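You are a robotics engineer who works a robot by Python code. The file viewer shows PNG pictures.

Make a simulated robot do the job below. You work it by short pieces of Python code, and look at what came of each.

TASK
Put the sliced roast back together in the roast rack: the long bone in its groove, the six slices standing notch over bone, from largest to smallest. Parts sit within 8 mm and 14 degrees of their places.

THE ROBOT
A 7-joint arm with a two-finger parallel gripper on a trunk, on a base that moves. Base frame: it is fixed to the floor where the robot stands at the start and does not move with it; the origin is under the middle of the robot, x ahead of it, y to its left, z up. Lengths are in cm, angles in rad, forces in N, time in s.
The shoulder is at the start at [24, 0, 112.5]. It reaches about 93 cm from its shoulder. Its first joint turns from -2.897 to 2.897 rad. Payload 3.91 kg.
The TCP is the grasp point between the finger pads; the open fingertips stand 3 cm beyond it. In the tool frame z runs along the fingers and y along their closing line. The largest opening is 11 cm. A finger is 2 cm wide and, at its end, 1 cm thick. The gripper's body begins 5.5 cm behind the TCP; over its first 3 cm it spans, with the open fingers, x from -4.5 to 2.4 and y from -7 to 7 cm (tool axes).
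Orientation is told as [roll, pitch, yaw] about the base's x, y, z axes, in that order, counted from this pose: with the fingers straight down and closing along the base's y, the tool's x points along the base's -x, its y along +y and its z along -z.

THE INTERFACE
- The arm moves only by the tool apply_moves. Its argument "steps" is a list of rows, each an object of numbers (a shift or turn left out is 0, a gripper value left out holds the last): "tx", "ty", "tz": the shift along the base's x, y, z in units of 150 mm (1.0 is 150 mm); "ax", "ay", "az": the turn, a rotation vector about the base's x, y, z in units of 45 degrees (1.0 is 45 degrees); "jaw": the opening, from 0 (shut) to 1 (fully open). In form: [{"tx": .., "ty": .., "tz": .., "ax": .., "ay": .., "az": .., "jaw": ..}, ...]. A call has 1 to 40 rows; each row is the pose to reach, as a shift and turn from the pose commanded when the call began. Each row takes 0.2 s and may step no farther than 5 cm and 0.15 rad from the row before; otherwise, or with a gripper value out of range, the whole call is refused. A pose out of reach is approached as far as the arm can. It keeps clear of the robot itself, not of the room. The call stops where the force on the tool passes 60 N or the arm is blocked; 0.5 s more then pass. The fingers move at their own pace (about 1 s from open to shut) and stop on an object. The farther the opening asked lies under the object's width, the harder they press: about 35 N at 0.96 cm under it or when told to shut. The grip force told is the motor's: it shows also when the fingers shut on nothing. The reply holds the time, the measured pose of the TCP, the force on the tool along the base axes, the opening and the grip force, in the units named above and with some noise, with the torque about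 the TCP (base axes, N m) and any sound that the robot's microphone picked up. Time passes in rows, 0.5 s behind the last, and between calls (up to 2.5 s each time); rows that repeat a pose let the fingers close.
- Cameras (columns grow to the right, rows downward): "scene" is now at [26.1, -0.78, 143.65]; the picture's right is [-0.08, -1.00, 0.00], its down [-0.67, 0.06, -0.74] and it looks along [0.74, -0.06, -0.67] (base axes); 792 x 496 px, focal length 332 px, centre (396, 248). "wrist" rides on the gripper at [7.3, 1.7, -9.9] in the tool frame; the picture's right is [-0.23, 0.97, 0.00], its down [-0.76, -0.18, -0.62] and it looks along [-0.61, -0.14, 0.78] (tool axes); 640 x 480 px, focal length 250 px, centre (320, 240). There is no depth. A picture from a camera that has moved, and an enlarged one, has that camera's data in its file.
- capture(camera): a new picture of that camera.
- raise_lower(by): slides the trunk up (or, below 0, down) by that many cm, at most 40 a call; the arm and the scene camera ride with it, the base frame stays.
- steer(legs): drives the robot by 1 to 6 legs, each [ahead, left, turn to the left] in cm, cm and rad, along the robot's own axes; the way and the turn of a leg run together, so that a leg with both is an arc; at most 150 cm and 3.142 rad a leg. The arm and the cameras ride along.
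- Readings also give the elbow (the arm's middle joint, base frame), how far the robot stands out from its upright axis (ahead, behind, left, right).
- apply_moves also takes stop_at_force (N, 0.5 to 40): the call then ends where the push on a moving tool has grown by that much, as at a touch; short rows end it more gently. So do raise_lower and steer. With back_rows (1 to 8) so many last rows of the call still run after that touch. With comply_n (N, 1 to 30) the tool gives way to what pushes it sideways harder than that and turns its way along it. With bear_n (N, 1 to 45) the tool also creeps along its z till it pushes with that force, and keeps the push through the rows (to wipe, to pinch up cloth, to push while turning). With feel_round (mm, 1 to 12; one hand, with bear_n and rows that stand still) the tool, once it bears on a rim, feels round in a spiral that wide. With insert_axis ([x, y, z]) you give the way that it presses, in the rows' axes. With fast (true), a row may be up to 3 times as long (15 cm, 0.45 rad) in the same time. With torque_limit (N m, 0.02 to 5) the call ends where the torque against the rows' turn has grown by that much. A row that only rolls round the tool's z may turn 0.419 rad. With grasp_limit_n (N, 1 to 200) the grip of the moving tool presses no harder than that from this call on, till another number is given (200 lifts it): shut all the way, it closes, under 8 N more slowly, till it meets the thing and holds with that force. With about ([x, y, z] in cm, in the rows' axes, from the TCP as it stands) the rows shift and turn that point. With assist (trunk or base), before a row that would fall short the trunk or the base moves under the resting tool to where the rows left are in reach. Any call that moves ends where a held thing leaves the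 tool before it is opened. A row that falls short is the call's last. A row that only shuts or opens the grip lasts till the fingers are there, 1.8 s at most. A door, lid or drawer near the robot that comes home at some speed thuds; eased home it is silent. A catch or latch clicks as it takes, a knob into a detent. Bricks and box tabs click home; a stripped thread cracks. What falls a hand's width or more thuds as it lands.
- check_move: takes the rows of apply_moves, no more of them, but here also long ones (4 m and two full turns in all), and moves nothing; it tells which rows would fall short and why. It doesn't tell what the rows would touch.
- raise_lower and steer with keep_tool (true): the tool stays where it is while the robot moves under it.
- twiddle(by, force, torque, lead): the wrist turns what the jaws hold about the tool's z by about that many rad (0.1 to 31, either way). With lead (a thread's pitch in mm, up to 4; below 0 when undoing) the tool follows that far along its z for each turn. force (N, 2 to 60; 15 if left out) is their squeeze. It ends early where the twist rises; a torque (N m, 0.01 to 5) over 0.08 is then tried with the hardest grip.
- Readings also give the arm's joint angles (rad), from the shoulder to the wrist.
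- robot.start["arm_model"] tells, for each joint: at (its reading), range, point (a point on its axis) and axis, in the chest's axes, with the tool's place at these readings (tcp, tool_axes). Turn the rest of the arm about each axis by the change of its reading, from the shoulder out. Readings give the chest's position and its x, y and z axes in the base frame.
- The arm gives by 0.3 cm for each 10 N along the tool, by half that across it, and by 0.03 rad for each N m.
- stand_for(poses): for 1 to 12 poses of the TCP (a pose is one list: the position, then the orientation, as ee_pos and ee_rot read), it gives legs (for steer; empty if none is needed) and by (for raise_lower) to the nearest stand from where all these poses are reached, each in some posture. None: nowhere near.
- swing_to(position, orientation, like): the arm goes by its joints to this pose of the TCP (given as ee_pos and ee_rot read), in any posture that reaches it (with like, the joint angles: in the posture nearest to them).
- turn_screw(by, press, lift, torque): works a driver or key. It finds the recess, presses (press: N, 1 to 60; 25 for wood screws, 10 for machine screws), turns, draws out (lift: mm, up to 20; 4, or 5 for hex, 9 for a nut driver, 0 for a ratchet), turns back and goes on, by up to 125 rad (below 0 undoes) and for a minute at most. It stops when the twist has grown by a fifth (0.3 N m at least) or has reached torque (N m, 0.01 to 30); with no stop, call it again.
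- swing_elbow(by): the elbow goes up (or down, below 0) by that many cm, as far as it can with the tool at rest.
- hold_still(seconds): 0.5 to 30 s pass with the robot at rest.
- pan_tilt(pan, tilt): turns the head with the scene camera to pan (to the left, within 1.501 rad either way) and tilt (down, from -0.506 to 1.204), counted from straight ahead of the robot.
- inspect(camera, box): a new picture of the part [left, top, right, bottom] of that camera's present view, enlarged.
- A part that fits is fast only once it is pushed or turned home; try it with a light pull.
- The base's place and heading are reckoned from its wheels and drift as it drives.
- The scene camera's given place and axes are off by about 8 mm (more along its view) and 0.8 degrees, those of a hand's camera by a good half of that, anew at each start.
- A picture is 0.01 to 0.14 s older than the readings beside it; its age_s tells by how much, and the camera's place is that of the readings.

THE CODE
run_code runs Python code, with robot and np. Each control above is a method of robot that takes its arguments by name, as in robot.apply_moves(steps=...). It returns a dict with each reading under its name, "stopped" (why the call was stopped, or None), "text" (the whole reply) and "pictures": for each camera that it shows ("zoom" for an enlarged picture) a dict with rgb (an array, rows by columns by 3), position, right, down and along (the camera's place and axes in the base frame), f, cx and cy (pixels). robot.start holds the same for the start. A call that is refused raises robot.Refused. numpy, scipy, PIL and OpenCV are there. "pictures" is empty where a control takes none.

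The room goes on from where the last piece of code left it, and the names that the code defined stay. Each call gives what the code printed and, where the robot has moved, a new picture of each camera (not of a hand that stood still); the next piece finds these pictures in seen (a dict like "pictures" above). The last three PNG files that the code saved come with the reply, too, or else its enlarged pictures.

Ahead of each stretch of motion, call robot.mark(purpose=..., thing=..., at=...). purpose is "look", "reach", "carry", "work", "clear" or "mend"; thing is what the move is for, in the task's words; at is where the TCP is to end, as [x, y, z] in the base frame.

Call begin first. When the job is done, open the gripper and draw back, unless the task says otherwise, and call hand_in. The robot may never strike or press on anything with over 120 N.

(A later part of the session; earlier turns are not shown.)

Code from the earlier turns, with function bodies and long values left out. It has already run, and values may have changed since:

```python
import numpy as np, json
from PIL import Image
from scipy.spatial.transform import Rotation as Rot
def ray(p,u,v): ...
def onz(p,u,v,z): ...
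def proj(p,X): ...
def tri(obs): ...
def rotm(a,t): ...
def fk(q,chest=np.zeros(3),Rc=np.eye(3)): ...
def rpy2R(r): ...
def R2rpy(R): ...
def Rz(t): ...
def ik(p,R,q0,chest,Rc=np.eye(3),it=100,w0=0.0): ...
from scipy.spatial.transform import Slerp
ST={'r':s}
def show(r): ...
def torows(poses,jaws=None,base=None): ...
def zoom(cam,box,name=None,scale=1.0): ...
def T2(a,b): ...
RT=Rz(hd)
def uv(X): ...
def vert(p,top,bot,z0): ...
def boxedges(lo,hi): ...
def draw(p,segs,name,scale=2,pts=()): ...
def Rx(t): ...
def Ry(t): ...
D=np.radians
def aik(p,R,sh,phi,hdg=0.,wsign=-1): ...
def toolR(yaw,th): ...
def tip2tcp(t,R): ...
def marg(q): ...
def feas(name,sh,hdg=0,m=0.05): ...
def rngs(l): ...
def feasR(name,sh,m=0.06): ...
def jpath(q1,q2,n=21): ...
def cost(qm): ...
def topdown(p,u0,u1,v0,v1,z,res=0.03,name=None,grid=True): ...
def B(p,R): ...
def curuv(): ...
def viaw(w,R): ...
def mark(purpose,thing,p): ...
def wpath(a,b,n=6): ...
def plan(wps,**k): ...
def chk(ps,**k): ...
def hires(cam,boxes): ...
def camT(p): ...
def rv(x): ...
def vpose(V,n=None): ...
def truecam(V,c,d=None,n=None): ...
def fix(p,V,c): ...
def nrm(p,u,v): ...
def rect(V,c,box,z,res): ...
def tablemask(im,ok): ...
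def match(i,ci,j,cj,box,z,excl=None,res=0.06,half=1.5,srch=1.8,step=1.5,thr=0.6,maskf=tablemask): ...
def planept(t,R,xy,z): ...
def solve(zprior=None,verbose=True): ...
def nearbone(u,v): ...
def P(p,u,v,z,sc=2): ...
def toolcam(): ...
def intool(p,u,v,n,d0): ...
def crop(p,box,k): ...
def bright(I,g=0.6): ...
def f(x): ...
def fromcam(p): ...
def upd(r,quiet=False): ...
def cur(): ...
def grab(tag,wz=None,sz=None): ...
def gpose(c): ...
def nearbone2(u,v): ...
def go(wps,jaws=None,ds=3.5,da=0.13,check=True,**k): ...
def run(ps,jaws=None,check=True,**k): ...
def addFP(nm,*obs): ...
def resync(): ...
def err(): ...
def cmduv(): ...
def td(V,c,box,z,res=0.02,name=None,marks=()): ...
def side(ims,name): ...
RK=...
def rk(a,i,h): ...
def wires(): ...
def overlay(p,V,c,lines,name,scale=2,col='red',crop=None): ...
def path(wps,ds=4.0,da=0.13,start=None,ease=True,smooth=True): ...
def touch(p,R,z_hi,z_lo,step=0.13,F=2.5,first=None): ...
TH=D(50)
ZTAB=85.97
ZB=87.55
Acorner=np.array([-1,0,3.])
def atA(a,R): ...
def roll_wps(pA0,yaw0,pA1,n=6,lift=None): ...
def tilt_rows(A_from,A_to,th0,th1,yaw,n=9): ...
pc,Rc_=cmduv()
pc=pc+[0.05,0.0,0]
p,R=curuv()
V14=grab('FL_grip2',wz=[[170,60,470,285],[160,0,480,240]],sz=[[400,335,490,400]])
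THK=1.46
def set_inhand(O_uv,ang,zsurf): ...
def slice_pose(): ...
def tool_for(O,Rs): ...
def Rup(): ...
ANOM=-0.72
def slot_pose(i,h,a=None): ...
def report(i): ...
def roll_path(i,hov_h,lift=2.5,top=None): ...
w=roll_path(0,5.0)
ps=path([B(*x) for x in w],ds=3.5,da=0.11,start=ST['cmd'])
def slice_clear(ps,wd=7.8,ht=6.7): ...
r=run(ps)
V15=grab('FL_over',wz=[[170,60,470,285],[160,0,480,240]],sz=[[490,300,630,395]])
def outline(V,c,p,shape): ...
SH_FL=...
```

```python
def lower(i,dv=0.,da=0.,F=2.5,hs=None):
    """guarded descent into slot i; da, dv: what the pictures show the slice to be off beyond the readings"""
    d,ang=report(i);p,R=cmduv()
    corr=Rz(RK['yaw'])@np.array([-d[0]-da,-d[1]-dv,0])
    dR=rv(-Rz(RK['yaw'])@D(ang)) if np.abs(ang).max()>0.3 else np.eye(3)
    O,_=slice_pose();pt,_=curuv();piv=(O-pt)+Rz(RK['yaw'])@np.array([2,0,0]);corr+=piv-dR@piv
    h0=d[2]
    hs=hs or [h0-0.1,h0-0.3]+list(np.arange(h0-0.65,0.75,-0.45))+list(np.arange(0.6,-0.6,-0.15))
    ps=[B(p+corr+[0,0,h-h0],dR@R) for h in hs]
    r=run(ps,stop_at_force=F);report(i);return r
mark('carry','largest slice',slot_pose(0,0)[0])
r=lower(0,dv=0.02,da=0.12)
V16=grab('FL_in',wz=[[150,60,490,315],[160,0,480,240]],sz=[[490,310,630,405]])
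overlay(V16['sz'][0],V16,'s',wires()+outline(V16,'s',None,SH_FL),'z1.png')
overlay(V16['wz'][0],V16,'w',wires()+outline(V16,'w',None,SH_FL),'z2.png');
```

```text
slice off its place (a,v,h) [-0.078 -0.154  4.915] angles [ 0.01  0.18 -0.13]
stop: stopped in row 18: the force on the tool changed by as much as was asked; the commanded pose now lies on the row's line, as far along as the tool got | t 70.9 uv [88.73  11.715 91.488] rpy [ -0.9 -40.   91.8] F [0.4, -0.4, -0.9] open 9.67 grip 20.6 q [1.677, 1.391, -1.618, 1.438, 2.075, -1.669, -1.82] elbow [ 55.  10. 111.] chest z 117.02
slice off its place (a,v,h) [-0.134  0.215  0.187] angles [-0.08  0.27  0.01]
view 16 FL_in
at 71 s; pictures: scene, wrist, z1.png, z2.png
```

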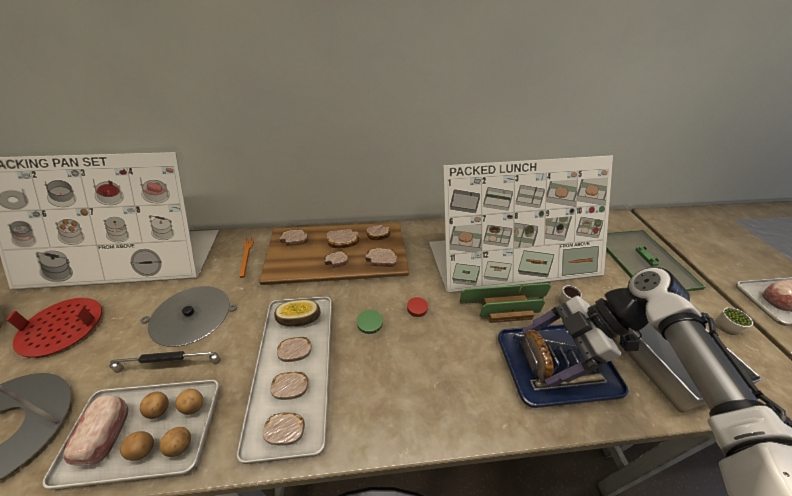

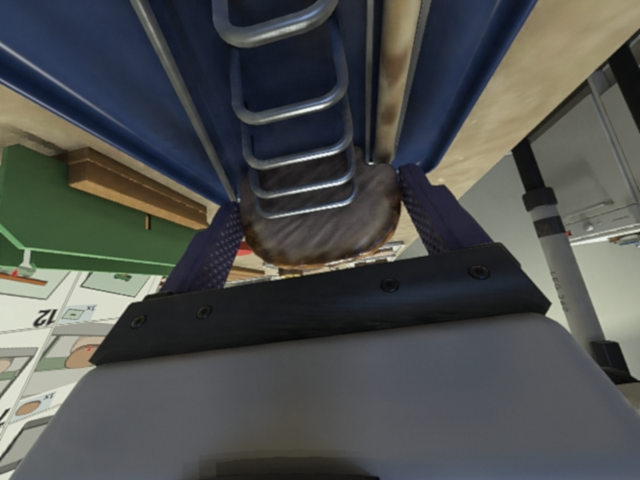

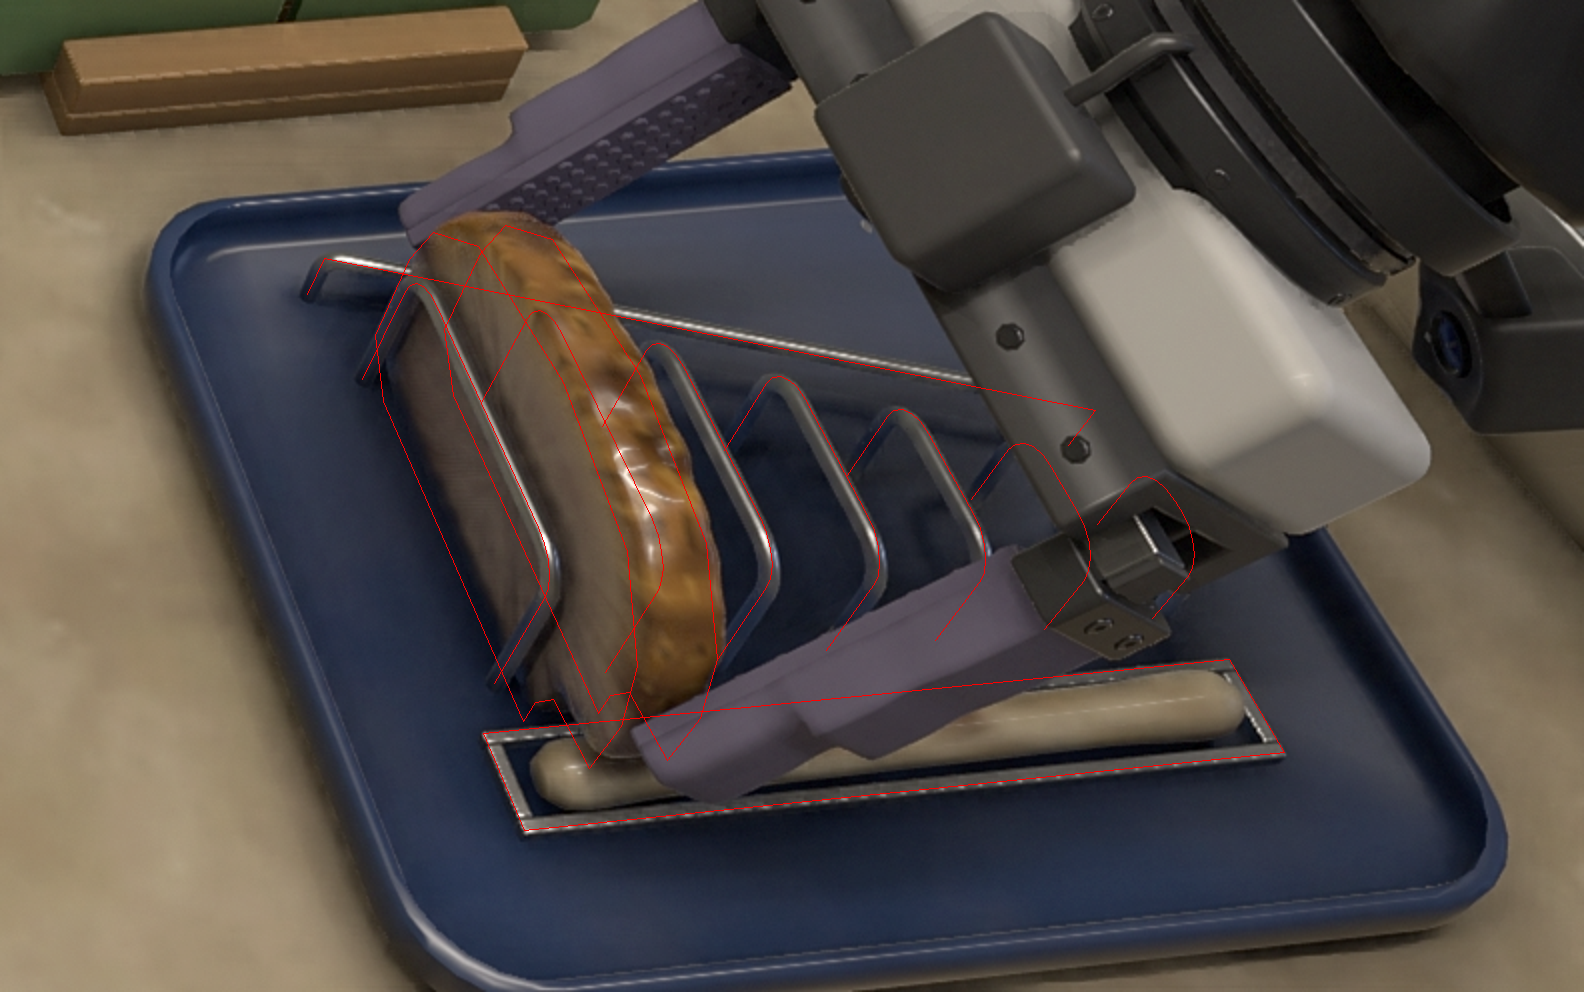

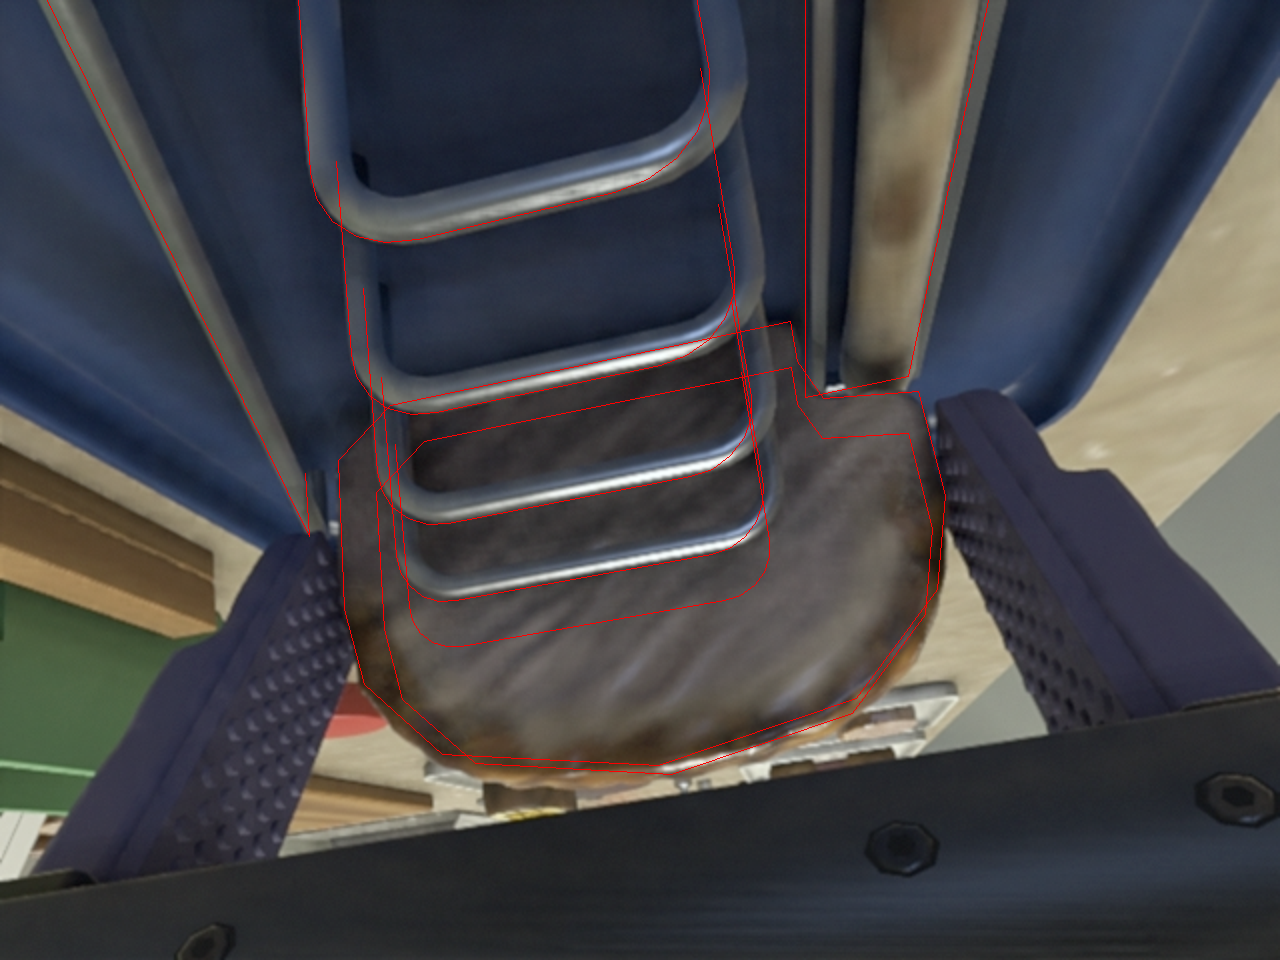

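```python
SIGN=np.array([[108.3,27.3,86],[117,27.3,114],[117,-15,114],[108.3,-15,86]])
def sign_dist(X):
    o=SIGN[0];a=SIGN[1]-o;b=SIGN[3]-o;d=X-o
    s_=np.clip(d@a/(a@a),0,1);t=np.clip(d@b/(b@b),0,1);return np.linalg.norm(d-np.outer(s_,a)-np.outer(t,b),axis=1)
SHO=np.array([55.2,45.9,116.5])
def clearance(ps):
    m=dict(sign=99,wall=99,low=999)
    for p,R in ps:
        p=RT.T@p;R=RT.T@R;W=p-20.5*R[:,2]
        H=np.array([p+R@np.array(x) for x in [(1,6.5,3),(1,-6.5,3),(-1,6.5,3),(-1,-6.5,3),(2.4,7,-5.5),(2.4,-7,-5.5),(-4.5,2,-5.5),(-4.5,-2,-5.5),(2.4,7,-10),(2.4,-7,-10),(9,3.4,-9.5),(9,0,-9.5),(10.3,3.4,-12),(10.3,0,-12)]])
        ds=[sign_dist(H).min(),sign_dist(W[None]).min()-6.5]
        for ph in (-65,-100):
            a=aik(p,R,SHO,D(ph))
            if a is not None: ds.append(sign_dist(np.linspace(a[1],W,12)).min()-6.5)
        m['sign']=min(m['sign'],min(ds));m['wall']=min(m['wall'],137.5-max(H[:,0].max(),W[0]+6));m['low']=min(m['low'],H[4:,2].min())
    return {k:round(float(v),1) for k,v in m.items()}
def sgrip(O,ang,wd,hA,z,th=None):
    """tool pose with the fingertip corner hA up the slice, for a slice lying with its notch corner at O"""
    Rs=Rz(ang);a=np.r_[O,z]+Rs@np.array([wd/2-1.75,hA,0]);return atA(a,toolR(ang+np.pi/2,TH if th is None else th))
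def out_wps():
    p,R=cmduv();return [(p+[0,-1.2,2.0],R),(p+[0,-1.5,6.5],R)]
BMg=dict(O=[131.7,49.95],ang=D(96.6),wd=8.72,hA=3.0)
hov=sgrip(z=ZB+4.0,**BMg)
o=out_wps();sl=Slerp([0,1],Rot.from_matrix([o[-1][1],hov[1]]))
def to_back(o,hov):
    sl=Slerp([0,1],Rot.from_matrix([o[-1][1],hov[1]]))
    return [(np.array([90,20,102.]),sl(.22).as_matrix()),(np.array([97,36,103.]),sl(.55).as_matrix()),(np.array([112,hov[0][1]-2.5,100.]),sl(.9).as_matrix()),hov]
w=o+to_back(o,hov)
ps=path([B(*x) for x in w],ds=4.5,da=0.14,start=ST['cmd']);print(len(ps),clearance(ps))
print(robot.check_move(steps=torows(ps,base=ST['cmd']))['text'])
for p,R in ps: print(RT.T@p,RT.T@(p-20.5*R[:,2]),aik(RT.T@p,RT.T@R,SHO,D(-88))[0].round(2))
```

```text
22 {'sign': 12.7, 'wall': 7.1, 'low': 94.0}
every row is in reach
[88.73  10.908 92.535] [ 88.823  -2.26  108.246] [ 1.67  1.49 -1.69  1.41  2.18 -1.63 -1.87]
[88.73  10.322 95.526] [ 88.823  -2.845 111.237] [ 1.67  1.53 -1.65  1.41  2.21 -1.67 -1.85]
[88.756 10.519 98.852] [ 88.729  -2.128 114.986] [ 1.69  1.57 -1.61  1.45  2.23 -1.68 -1.86]
[ 88.986  12.923 100.399] [ 88.566   1.47  117.396] [ 1.72  1.61 -1.58  1.59  2.2  -1.61 -1.88]
[ 89.418  16.562 101.437] [ 88.44    6.324 119.17 ] [ 1.75  1.63 -1.55  1.74  2.16 -1.53 -1.87]
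[ 90.007  20.033 102.004] [ 88.317  11.007 120.332] [ 1.75  1.65 -1.53  1.88  2.1  -1.45 -1.86]
[ 90.824  23.096 102.329] [ 88.282  15.256 121.099] [ 1.74  1.66 -1.5   1.98  2.03 -1.38 -1.85]
[ 91.942  26.319 102.599] [ 88.422  19.617 121.651] [ 1.71  1.66 -1.48  2.08  1.95 -1.32 -1.83]
[ 93.323  29.569 102.807] [ 88.72   23.935 121.973] [ 1.66  1.67 -1.47  2.15  1.85 -1.27 -1.8 ]
[ 94.932  32.713 102.943] [ 89.16   28.058 122.055] [ 1.59  1.67 -1.46  2.21  1.74 -1.24 -1.76]
[ 96.733  35.617 102.999] [ 89.728  31.834 121.89 ] [ 1.52  1.66 -1.46  2.24  1.62 -1.21 -1.73]
[ 98.755  38.463 102.897] [ 90.477  35.427 121.403] [ 1.43  1.66 -1.47  2.26  1.49 -1.21 -1.7 ]
[101.093  41.536 102.546] [ 91.524  39.108 120.512] [ 1.32  1.65 -1.49  2.26  1.35 -1.21 -1.68]
[103.737  44.517 101.996] [ 92.885  42.549 119.277] [ 1.21  1.63 -1.52  2.23  1.21 -1.21 -1.68]
[106.679  47.082 101.299] [ 94.575  45.414 117.76 ] [ 1.11  1.62 -1.56  2.19  1.07 -1.2  -1.71]
[109.908  48.904 100.506] [ 96.608  47.373 116.03 ] [ 1.02  1.6  -1.6   2.12  0.95 -1.17 -1.77]
[113.661  49.805  99.554] [ 99.455  48.263 114.253] [ 0.95  1.57 -1.63  2.02  0.86 -1.11 -1.85]
[117.768  50.53   98.125] [103.073  48.934 112.329] [ 0.88  1.55 -1.66  1.88  0.81 -1.04 -1.92]
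[121.791  51.214  96.457] [106.668  49.539 110.196] [ 0.8   1.52 -1.69  1.73  0.77 -0.97 -1.98]
[124.584  51.667  95.225] [109.188  49.923 108.647] [ 0.74  1.5  -1.7   1.62  0.75 -0.91 -2.03]
[126.178  51.916  94.512] [110.633  50.128 107.756] [ 0.7   1.48 -1.71  1.55  0.74 -0.87 -2.06]
[126.776  52.008  94.244] [111.176  50.203 107.422] [ 0.69  1.48 -1.71  1.53  0.74 -0.86 -2.07]
at 71 s; pictures: scene, wrist
```

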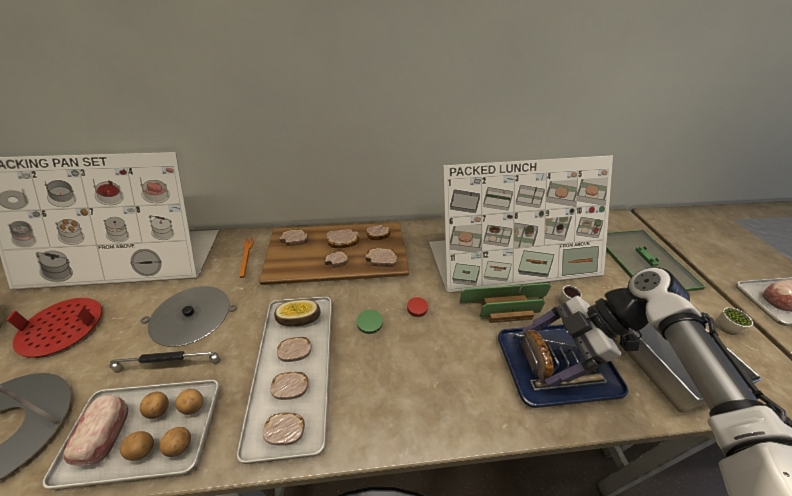

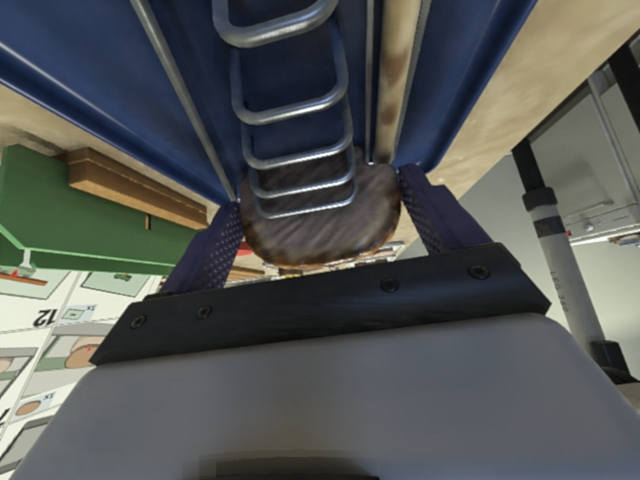

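```python
def release(thing,opening):
    o=out_wps();mark('clear',thing,o[-1][0])
    ps=[ST['cmd']]*3+path([B(*x) for x in o],ds=3,start=ST['cmd'],ease=False)
    r=upd(robot.apply_moves(steps=[dict(jaw=opening/11)]))
    if r['opening']<opening-0.35: raise RuntimeError('not open')
    return run(ps[3:],jaws=opening/11)
r=release('largest slice',11)
V17=grab('FL_left',wz=[[150,0,490,255]],sz=[[490,310,630,405]])
mark('reach','second slice',hov[0])
ps=path([B(*x) for x in to_back([cmduv()],hov)],ds=4.5,da=0.14,start=ST['cmd']);print(clearance(ps))
r=run(ps,jaws=10.0/11)
V18=grab('BM_hover',wz=[[190,40,450,235],[160,0,480,240]],sz=[[495,315,635,410]])
overlay(V18['sz'][0],V18,'s',wires(),'z1.png')
td(V18,'w',(122,134,45,60),ZB+THK,0.016,'z2.png');
```

```text
stop: None | t 72.4 uv [88.861 11.665 91.331] rpy [ -0.9 -40.   91.8] F [-0.2, 0.3, -0.1] open 11.0 grip 0.0 q [1.677, 1.388, -1.618, 1.438, 2.073, -1.669, -1.822] elbow [ 55.  10. 110.] chest z 117.03
stop: None | t 73.5 uv [88.741  9.97  97.994] rpy [ -1.  -39.8  91.6] F [0.6, 0.6, 0.2] open 11.0 grip 0.0 q [1.672, 1.466, -1.532, 1.419, 2.142, -1.756, -1.785] elbow [ 55.  10. 113.] chest z 117.04
   rows 3 err [ 0.011 -0.245  0.006] [-0.12 -0.04 -0.21]
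view 17 FL_left
{'sign': 12.7, 'wall': 7.1, 'low': 94.3}
stop: None | t 78.1 uv [126.755  52.141  94.209] rpy [   0.1   49.8 -173.3] F [0.4, -0.2, 1.0] open 9.98 grip 0.0 q [0.67, 1.536, -1.773, 1.529, 0.763, -0.82, -2.012] elbow [ 85.  26. 115.] chest z 116.82
   rows 21 err [-0.02   0.134 -0.035] [-0.09  0.15  0.06]
view 18 BM_hover
at 78 s; pictures: scene, wrist, z1.png, z2.png
```

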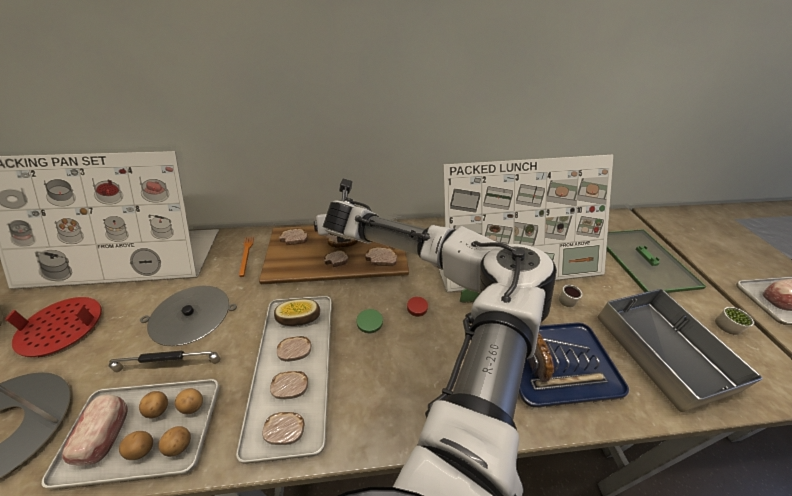

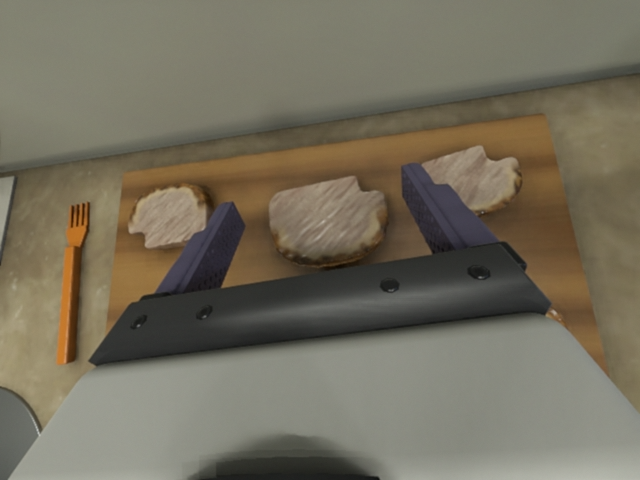

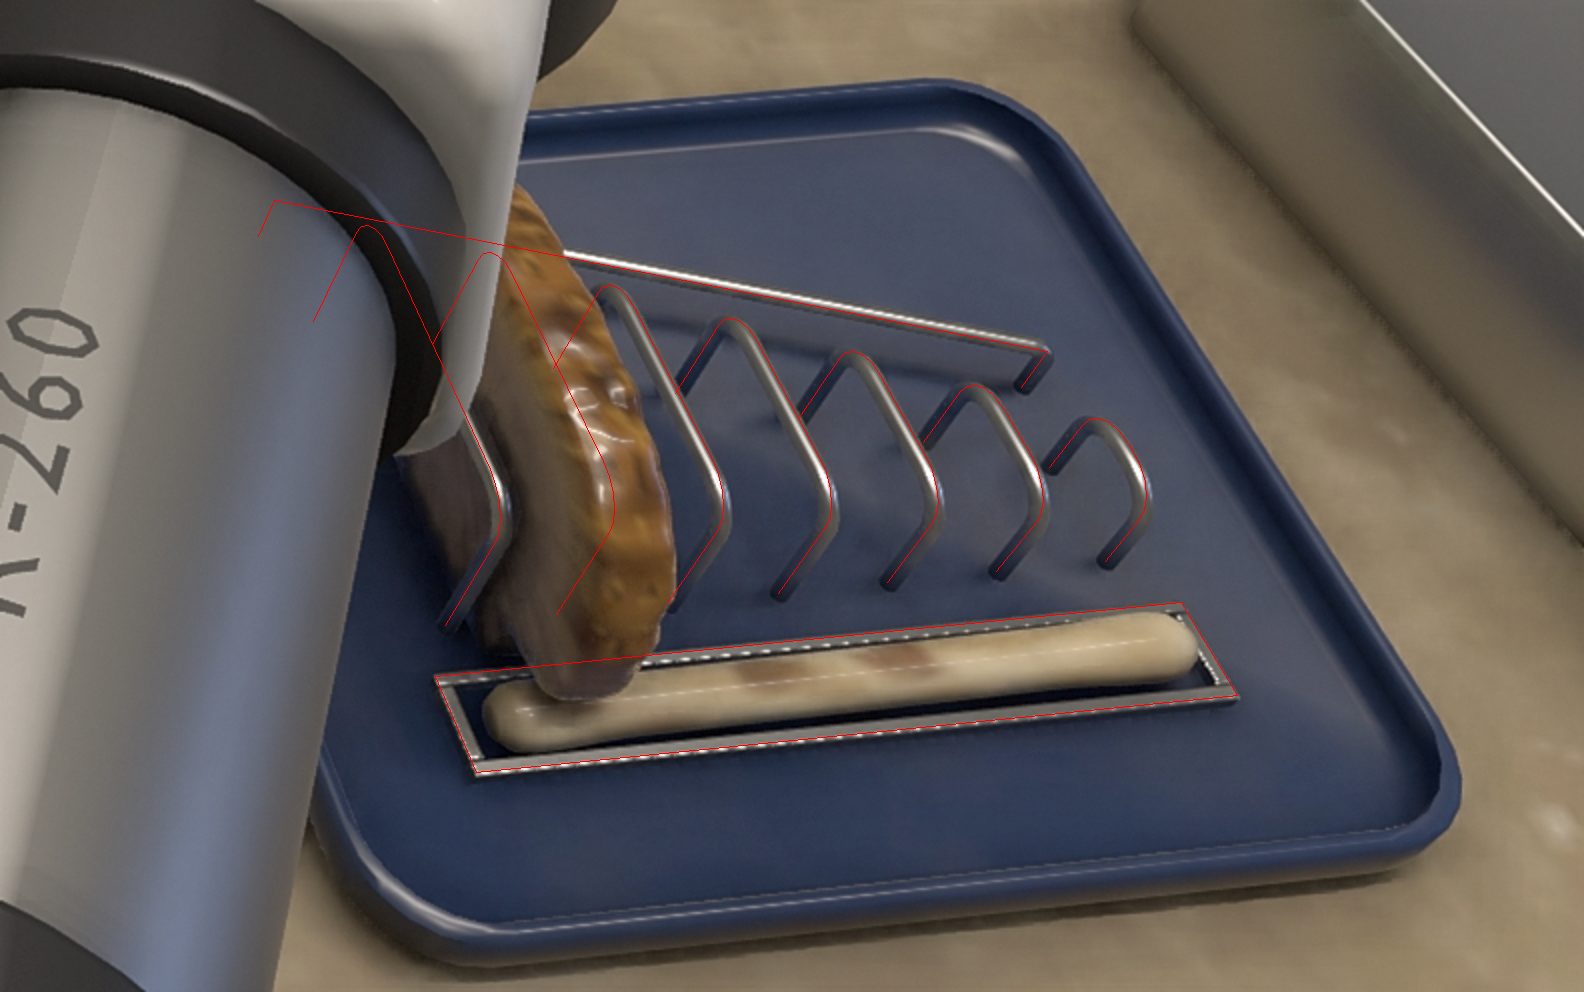

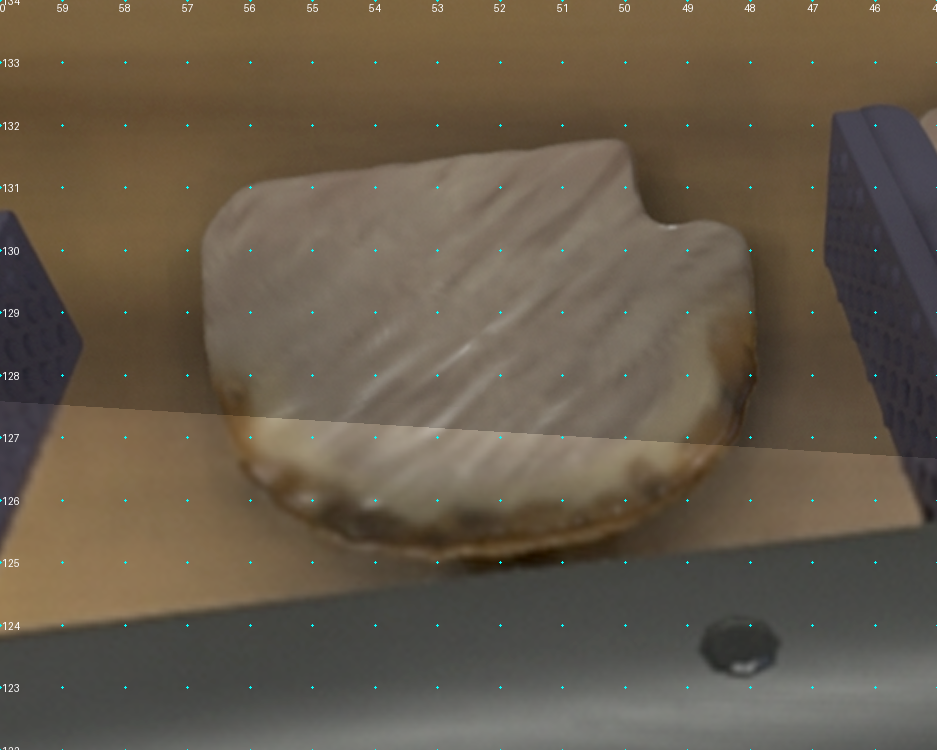

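```python
def descend_grip(pose,thing,tag,zsurf,box,lim=25):
    p,R=pose;e=err();h0=cmduv()[0][2]-p[2]
    mark('reach',thing,p)
    pc=cmduv()[0];tgt=p-np.r_[e[:2]*.6,0]
    hs=list(np.arange(h0-0.4,0.75,-0.48))+list(np.arange(0.55,-0.6,-0.14))
    ps=[B(np.r_[(pc+(tgt-pc)*min(1,(k+1)/2))[:2],p[2]+h],R) for k,h in enumerate(hs)]
    r=run(ps,stop_at_force=2.5)
    pp,RR=curuv();low=min((pp+RR@np.array([x,0,3]))[2] for x in (-1,1));print('lowest tip corner over the surface',low-zsurf)
    if not r['stopped'] or low-zsurf>0.3: raise RuntimeError('no proper touch')
    r=upd(robot.apply_moves(steps=[dict(jaw=0.0)],grasp_limit_n=lim));resync()
    V=grab(tag,wz=[[170,60,470,285]])
    Image.fromarray(V['wz'][0]['rgb']).resize((1280,960),Image.BICUBIC).save('z1.png')
    td(V,'w',box,zsurf+THK,0.016,'z2.png');return V
BMg=dict(O=[131.8,49.95],ang=D(96.8),wd=8.85,hA=3.0)
V19=descend_grip(sgrip(z=ZB,**BMg),'second slice','BM_grip',ZB,(123,134,46,59))
```

```text
stop: stopped in row 14: the force on the tool changed by as much as was asked; the commanded pose now lies on the row's line, as far along as the tool got | t 81.4 uv [126.902  51.842  90.178] rpy [   0.1   49.8 -173.3] F [0.1, 0.4, 0.3] open 9.98 grip 0.0 q [0.66, 1.468, -1.803, 1.487, 0.684, -0.784, -1.988] elbow [ 85.  26. 112.] chest z 116.81
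lowest tip corner over the surface -0.07270379314880415
stop: None | t 83.0 uv [126.78   51.921  90.329] rpy [   0.1   49.8 -173. ] F [-0.7, -0.2, -0.6] open 8.95 grip 23.0 q [0.661, 1.473, -1.803, 1.489, 0.691, -0.78, -1.997] elbow [ 85.  27. 113.] chest z 116.81
view 19 BM_grip
at 83 s; pictures: scene, wrist, z1.png, z2.png
```

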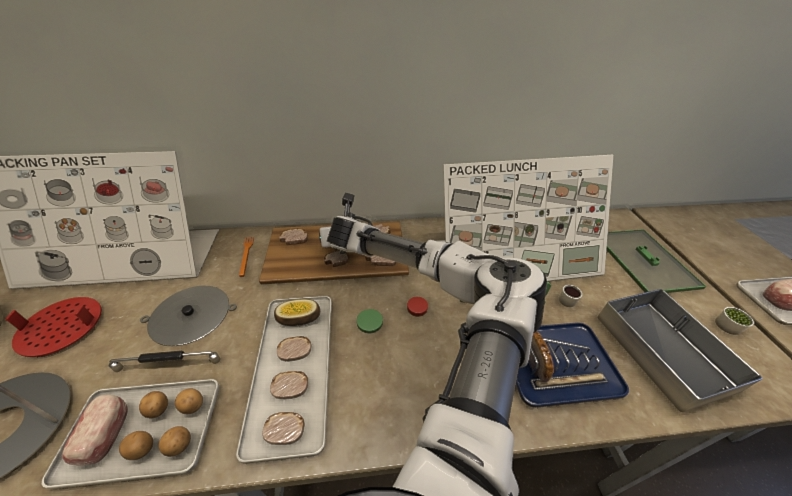

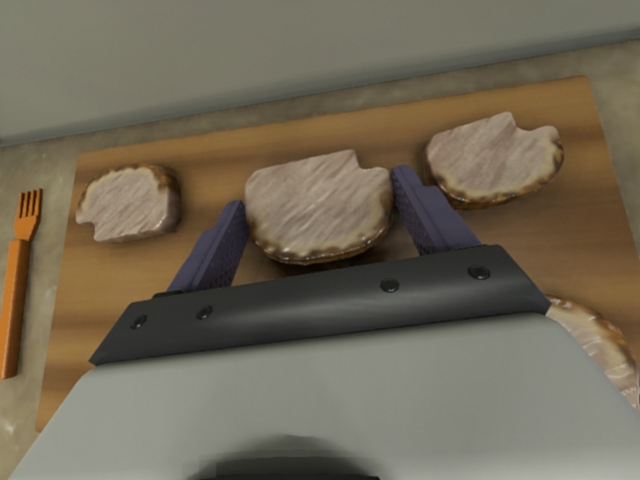

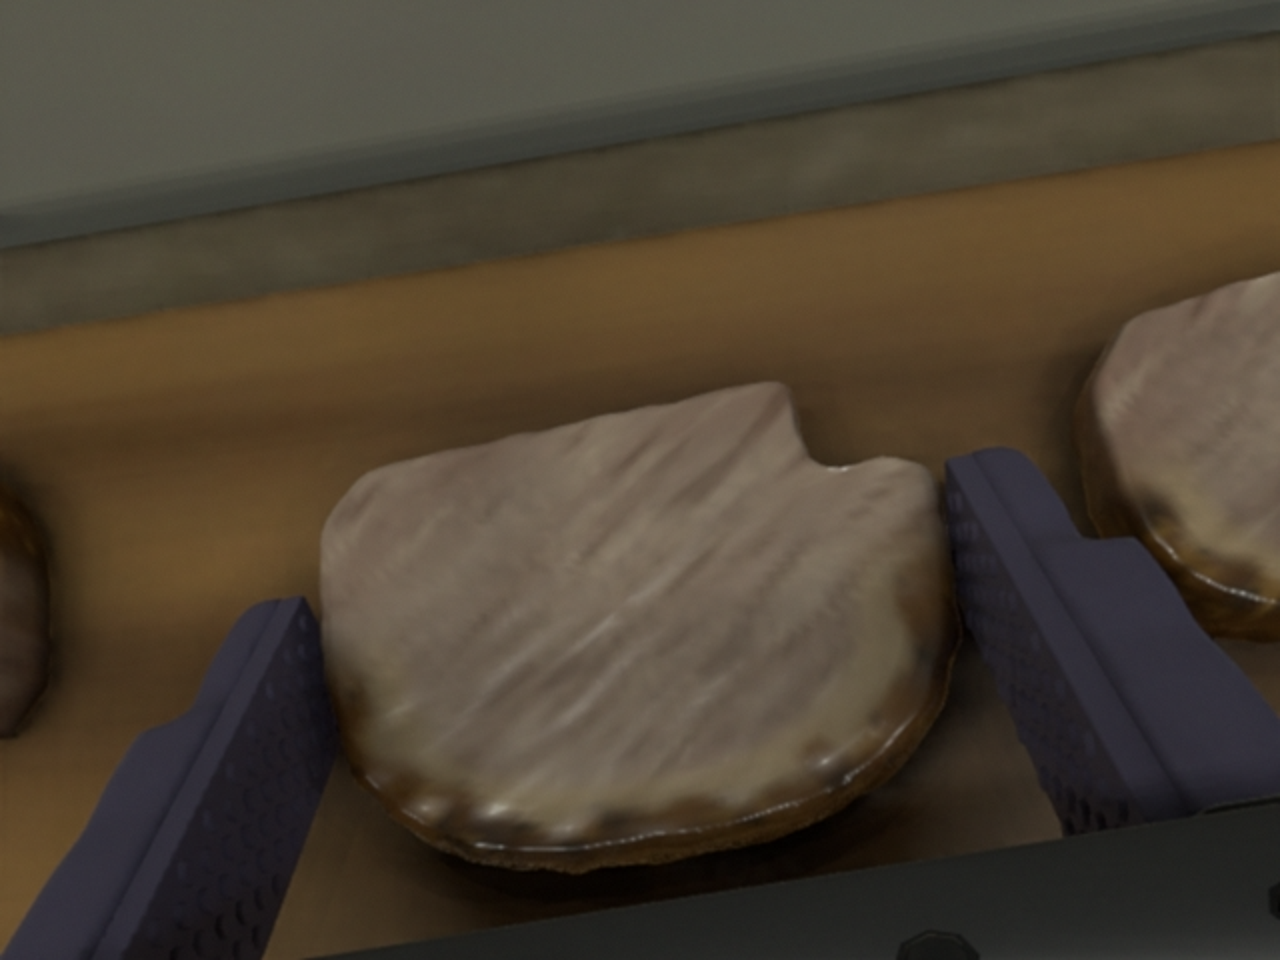

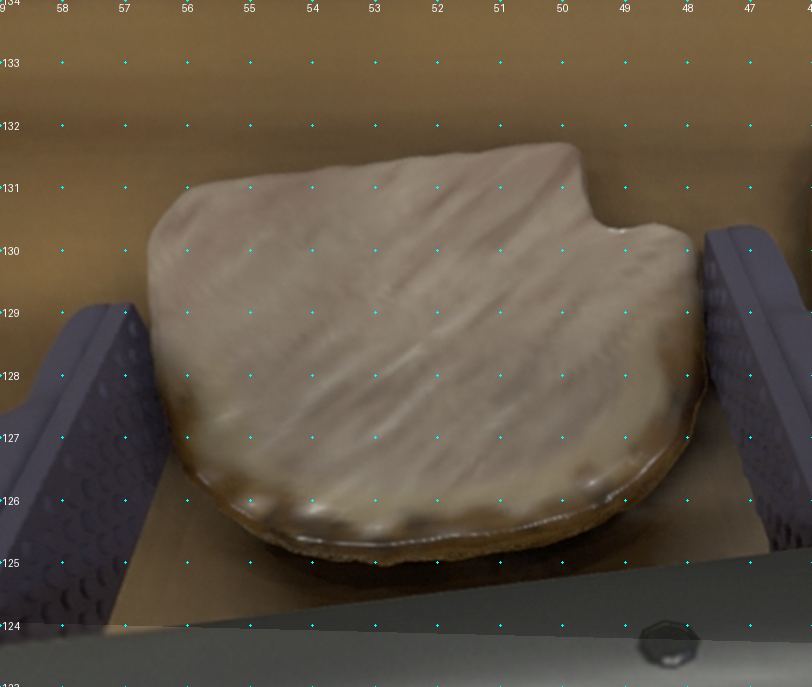

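```python
set_inhand([131.77,49.78],D(96.7),87.51)
def shape(wd,ht):
    b=wd-1.77;return [(0,0),(b-1.0,0),(b-.05,.8),(b,.5*ht),(b-.25,.7*ht),(b-.19*wd,.9*ht),(wd/2-1.77,ht),(-1.77+.19*wd,.91*ht),(-1.4,.7*ht),(-1.77,.5*ht),(-1.7,1.55),(-.3,1.4),(0,.7)]
def back_to_slot(i,hover,over):
    p,R=cmduv();p1,R1=slot_pose(i,hover);sl=Slerp([0,1],Rot.from_matrix([R,R1]));m=lambda t:sl(t).as_matrix()
    ph=slot_pose(i,over)[0]
    return [(p+[-0.5,0,3],R),(np.array([114,p[1]-1.5,99.]),m(.1)),(np.array([98,36,102.]),m(.45)),(np.array([90.5,20,ph[2]+2.3]),m(.8)),(ph+[0,0.2,0],R1),(p1,R1)]
w=back_to_slot(1,4.8,8.0)
ps=path([B(*x) for x in w],ds=4.2,da=0.125,start=ST['cmd']);print(len(ps),clearance(ps));slice_clear(ps,7,6.3)
```

```text
24 {'sign': 12.3, 'wall': 7.1, 'low': 91.6}
[124.6  47.3  88.7] [131.9  56.7  90.2]
[123.7  47.3  91.2] [130.9  56.7  92.9]
[120.5  47.   93.1] [127.4  56.3  95.3]
[116.8  46.7  94.2] [123.5  55.8  96.9]
[113.   46.2  94.9] [119.5  55.2  98.1]
[109.2  45.3  95.2] [116.3  54.5  99.3]
[105.7  43.5  95.4] [113.5  53.  100.4]
[102.5  41.1  95.6] [110.9  50.8 101.3]
[99.5 38.5 95.7] [108.5  48.2 102.2]
[96.8 35.8 95.7] [106.3  45.4 102.9]
[94.4 33.3 95.6] [104.3  42.7 103.3]
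[92.4 31.2 95.5] [102.7  40.3 103.6]
[90.7 29.1 95.3] [101.2  37.8 103.8]
[89.2 27.1 95.2] [ 99.8  35.2 103.9]
[87.8 25.  95.2] [ 98.5  32.5 103.9]
[86.7 22.9 95.2] [ 97.4  29.7 103.8]
[85.8 20.8 95.2] [ 96.3  26.8 103.7]
[85.1 18.7 95.3] [ 95.4  23.7 103.5]
[84.5 15.8 95.4] [ 94.4  19.9 103.2]
[84.  12.8 95.2] [ 93.6  15.9 102.5]
[83.9 10.8 94.8] [ 93.   13.  101.4]
[84.  10.5 93.5] [92.8 12.2 99.8]
[84.  10.5 91.9] [92.9 12.1 98.2]
[84.  10.5 91.3] [92.9 12.1 97.6]
at 83 s; pictures: none, as the robot has not moved
```

```python
def over_check(tag,i,SH):
    report(i)
    V=grab(tag,wz=[[170,40,470,265]],sz=[[505,305,635,387]])
    overlay(V['sz'][0],V,'s',wires()+outline(V,'s',None,SH),'z1.png')
    overlay(V['wz'][0],V,'w',wires()+outline(V,'w',None,SH),'z2.png');return V
mark('carry','second slice',w[-1][0])
r=run(ps+[ps[-1]])
SH_BM=shape(8.72,6.25)
V20=over_check('BM_over',1,SH_BM)
```

```text
stop: None | t 88.4 uv [88.562  9.202 96.169] rpy [ -0.6 -40.   91.7] F [0.1, -0.3, -1.1] open 8.95 grip 22.7 q [1.66, 1.443, -1.552, 1.374, 2.115, -1.763, -1.826] elbow [ 55.  10. 112.] chest z 116.98
   rows 25 err [-0.025 -0.001  0.193] [-0.19 -0.24  0.08]
slice off its place (a,v,h) [-0.009 -0.02   4.975] angles [-0.19 -0.23  0.08]
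view 20 BM_over
at 88 s; pictures: scene, wrist, z1.png, z2.png
```

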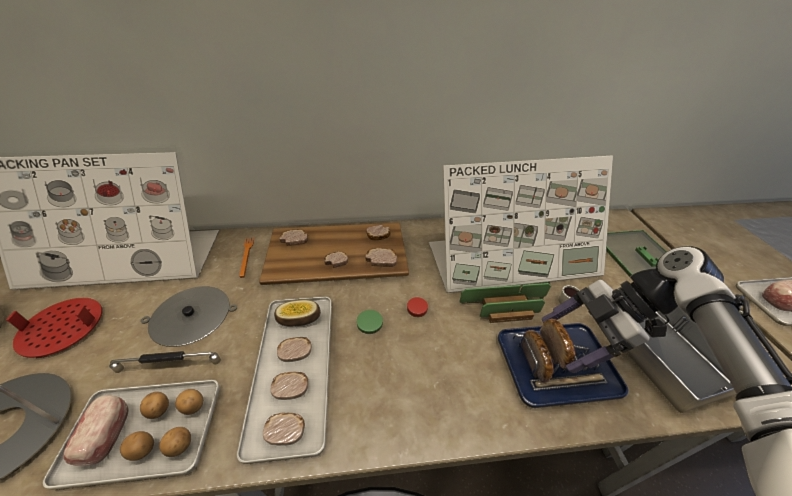

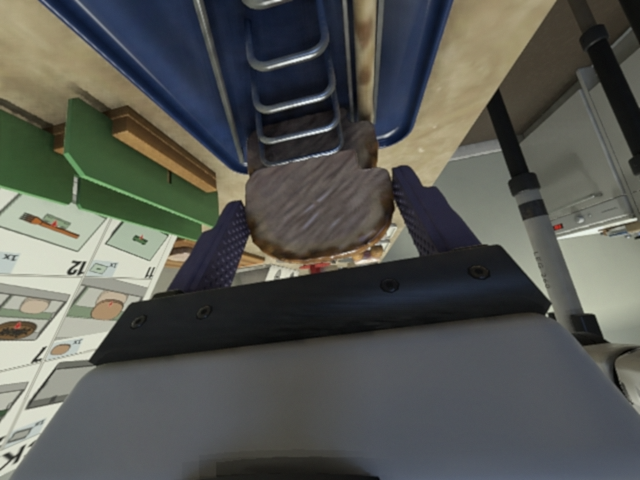

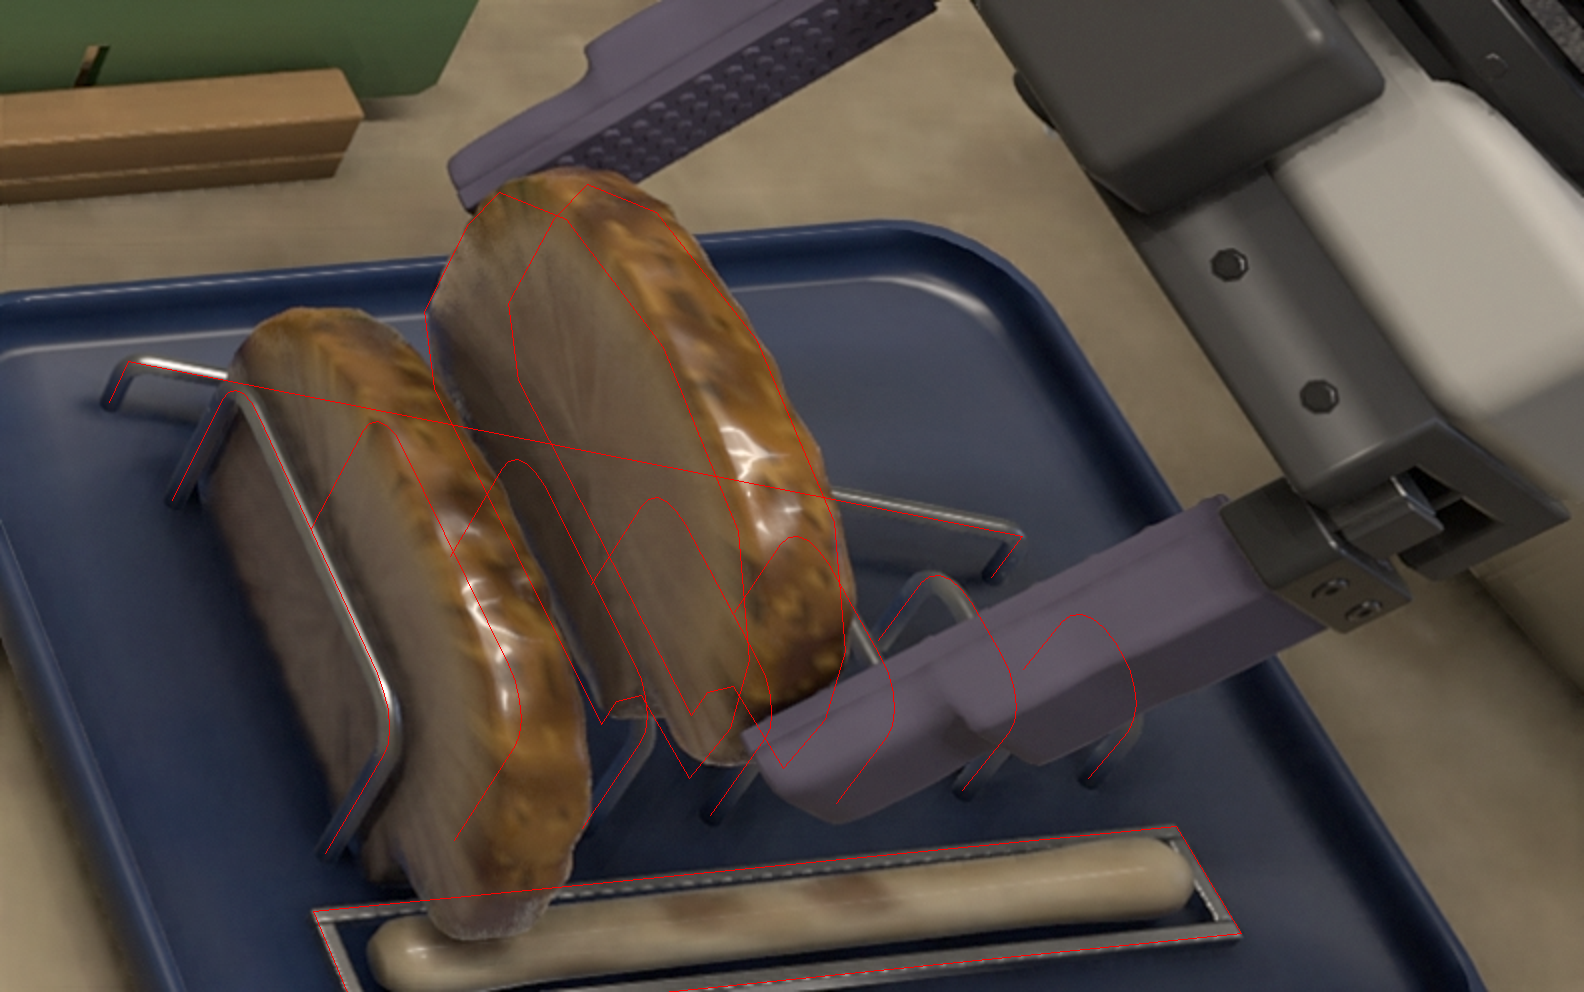

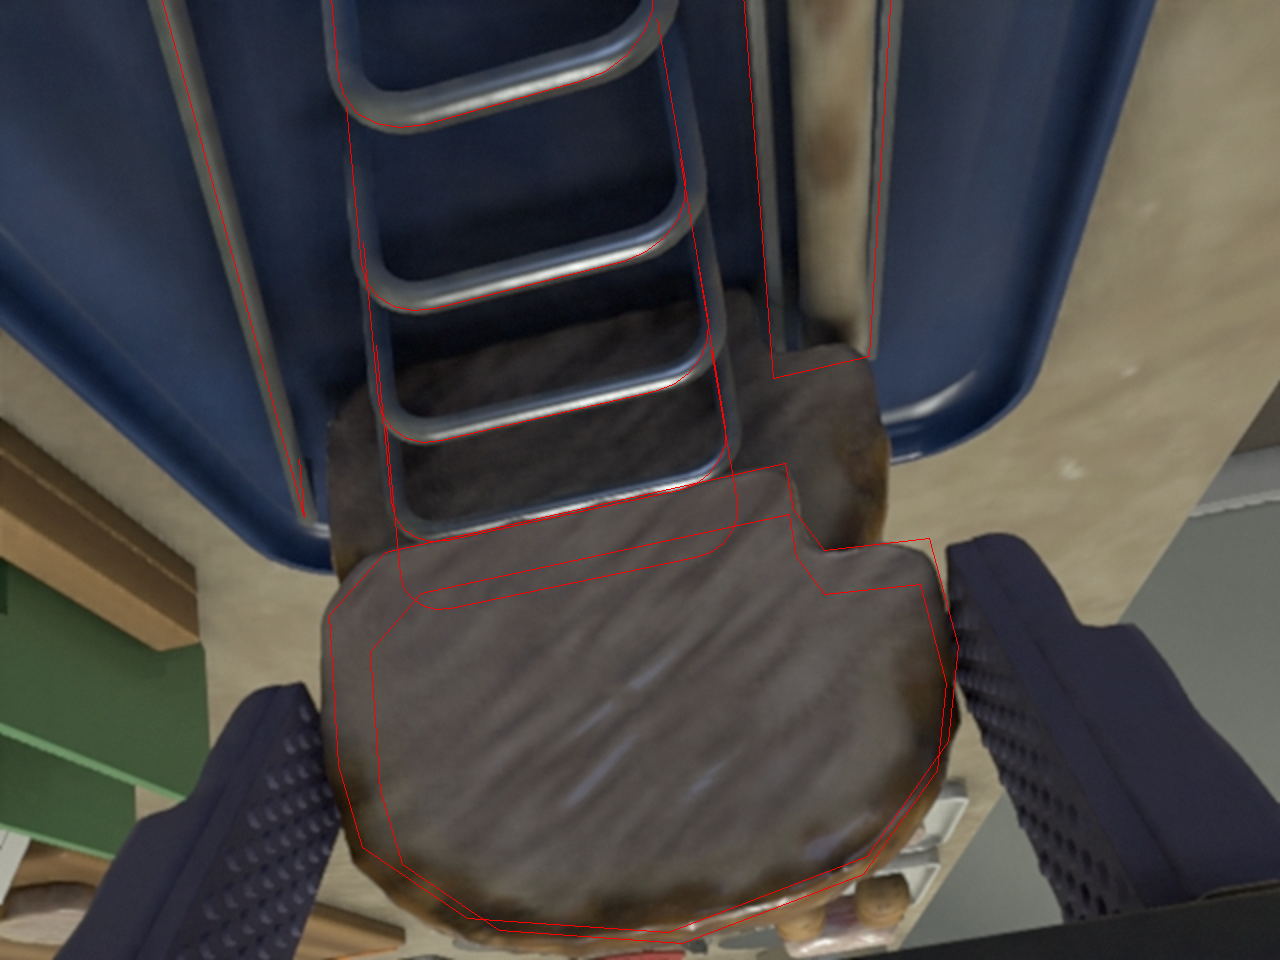

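```python
mark('carry','second slice',slot_pose(1,0)[0])
r=lower(1,dv=0.0,da=0.15)
def in_check(tag,SH):
    V=grab(tag,wz=[[150,40,490,295]],sz=[[505,315,635,397]])
    overlay(V['sz'][0],V,'s',wires()+outline(V,'s',None,SH),'z1.png',scale=1.5)
    overlay(V['wz'][0],V,'w',wires()+outline(V,'w',None,SH),'z2.png',scale=1.5);return V
V21=in_check('BM_in',SH_BM)
```

```text
slice off its place (a,v,h) [-0.009 -0.02   4.975] angles [-0.19 -0.23  0.08]
stop: stopped in row 10: the force on the tool changed by as much as was asked; the commanded pose now lies on the row's line, as far along as the tool got | t 90.8 uv [88.606  9.258 93.182] rpy [ -0.6 -40.3  91.7] F [0.0, 2.9, -1.1] open 8.95 grip 23.4 q [1.658, 1.417, -1.585, 1.36, 2.094, -1.735, -1.857] elbow [ 55.  10. 111.] chest z 116.54
slice off its place (a,v,h) [0.035 0.058 1.999] angles [ 0.11 -0.23  0.12]
view 21 BM_in
at 91 s; pictures: scene, wrist, z1.png, z2.png
```

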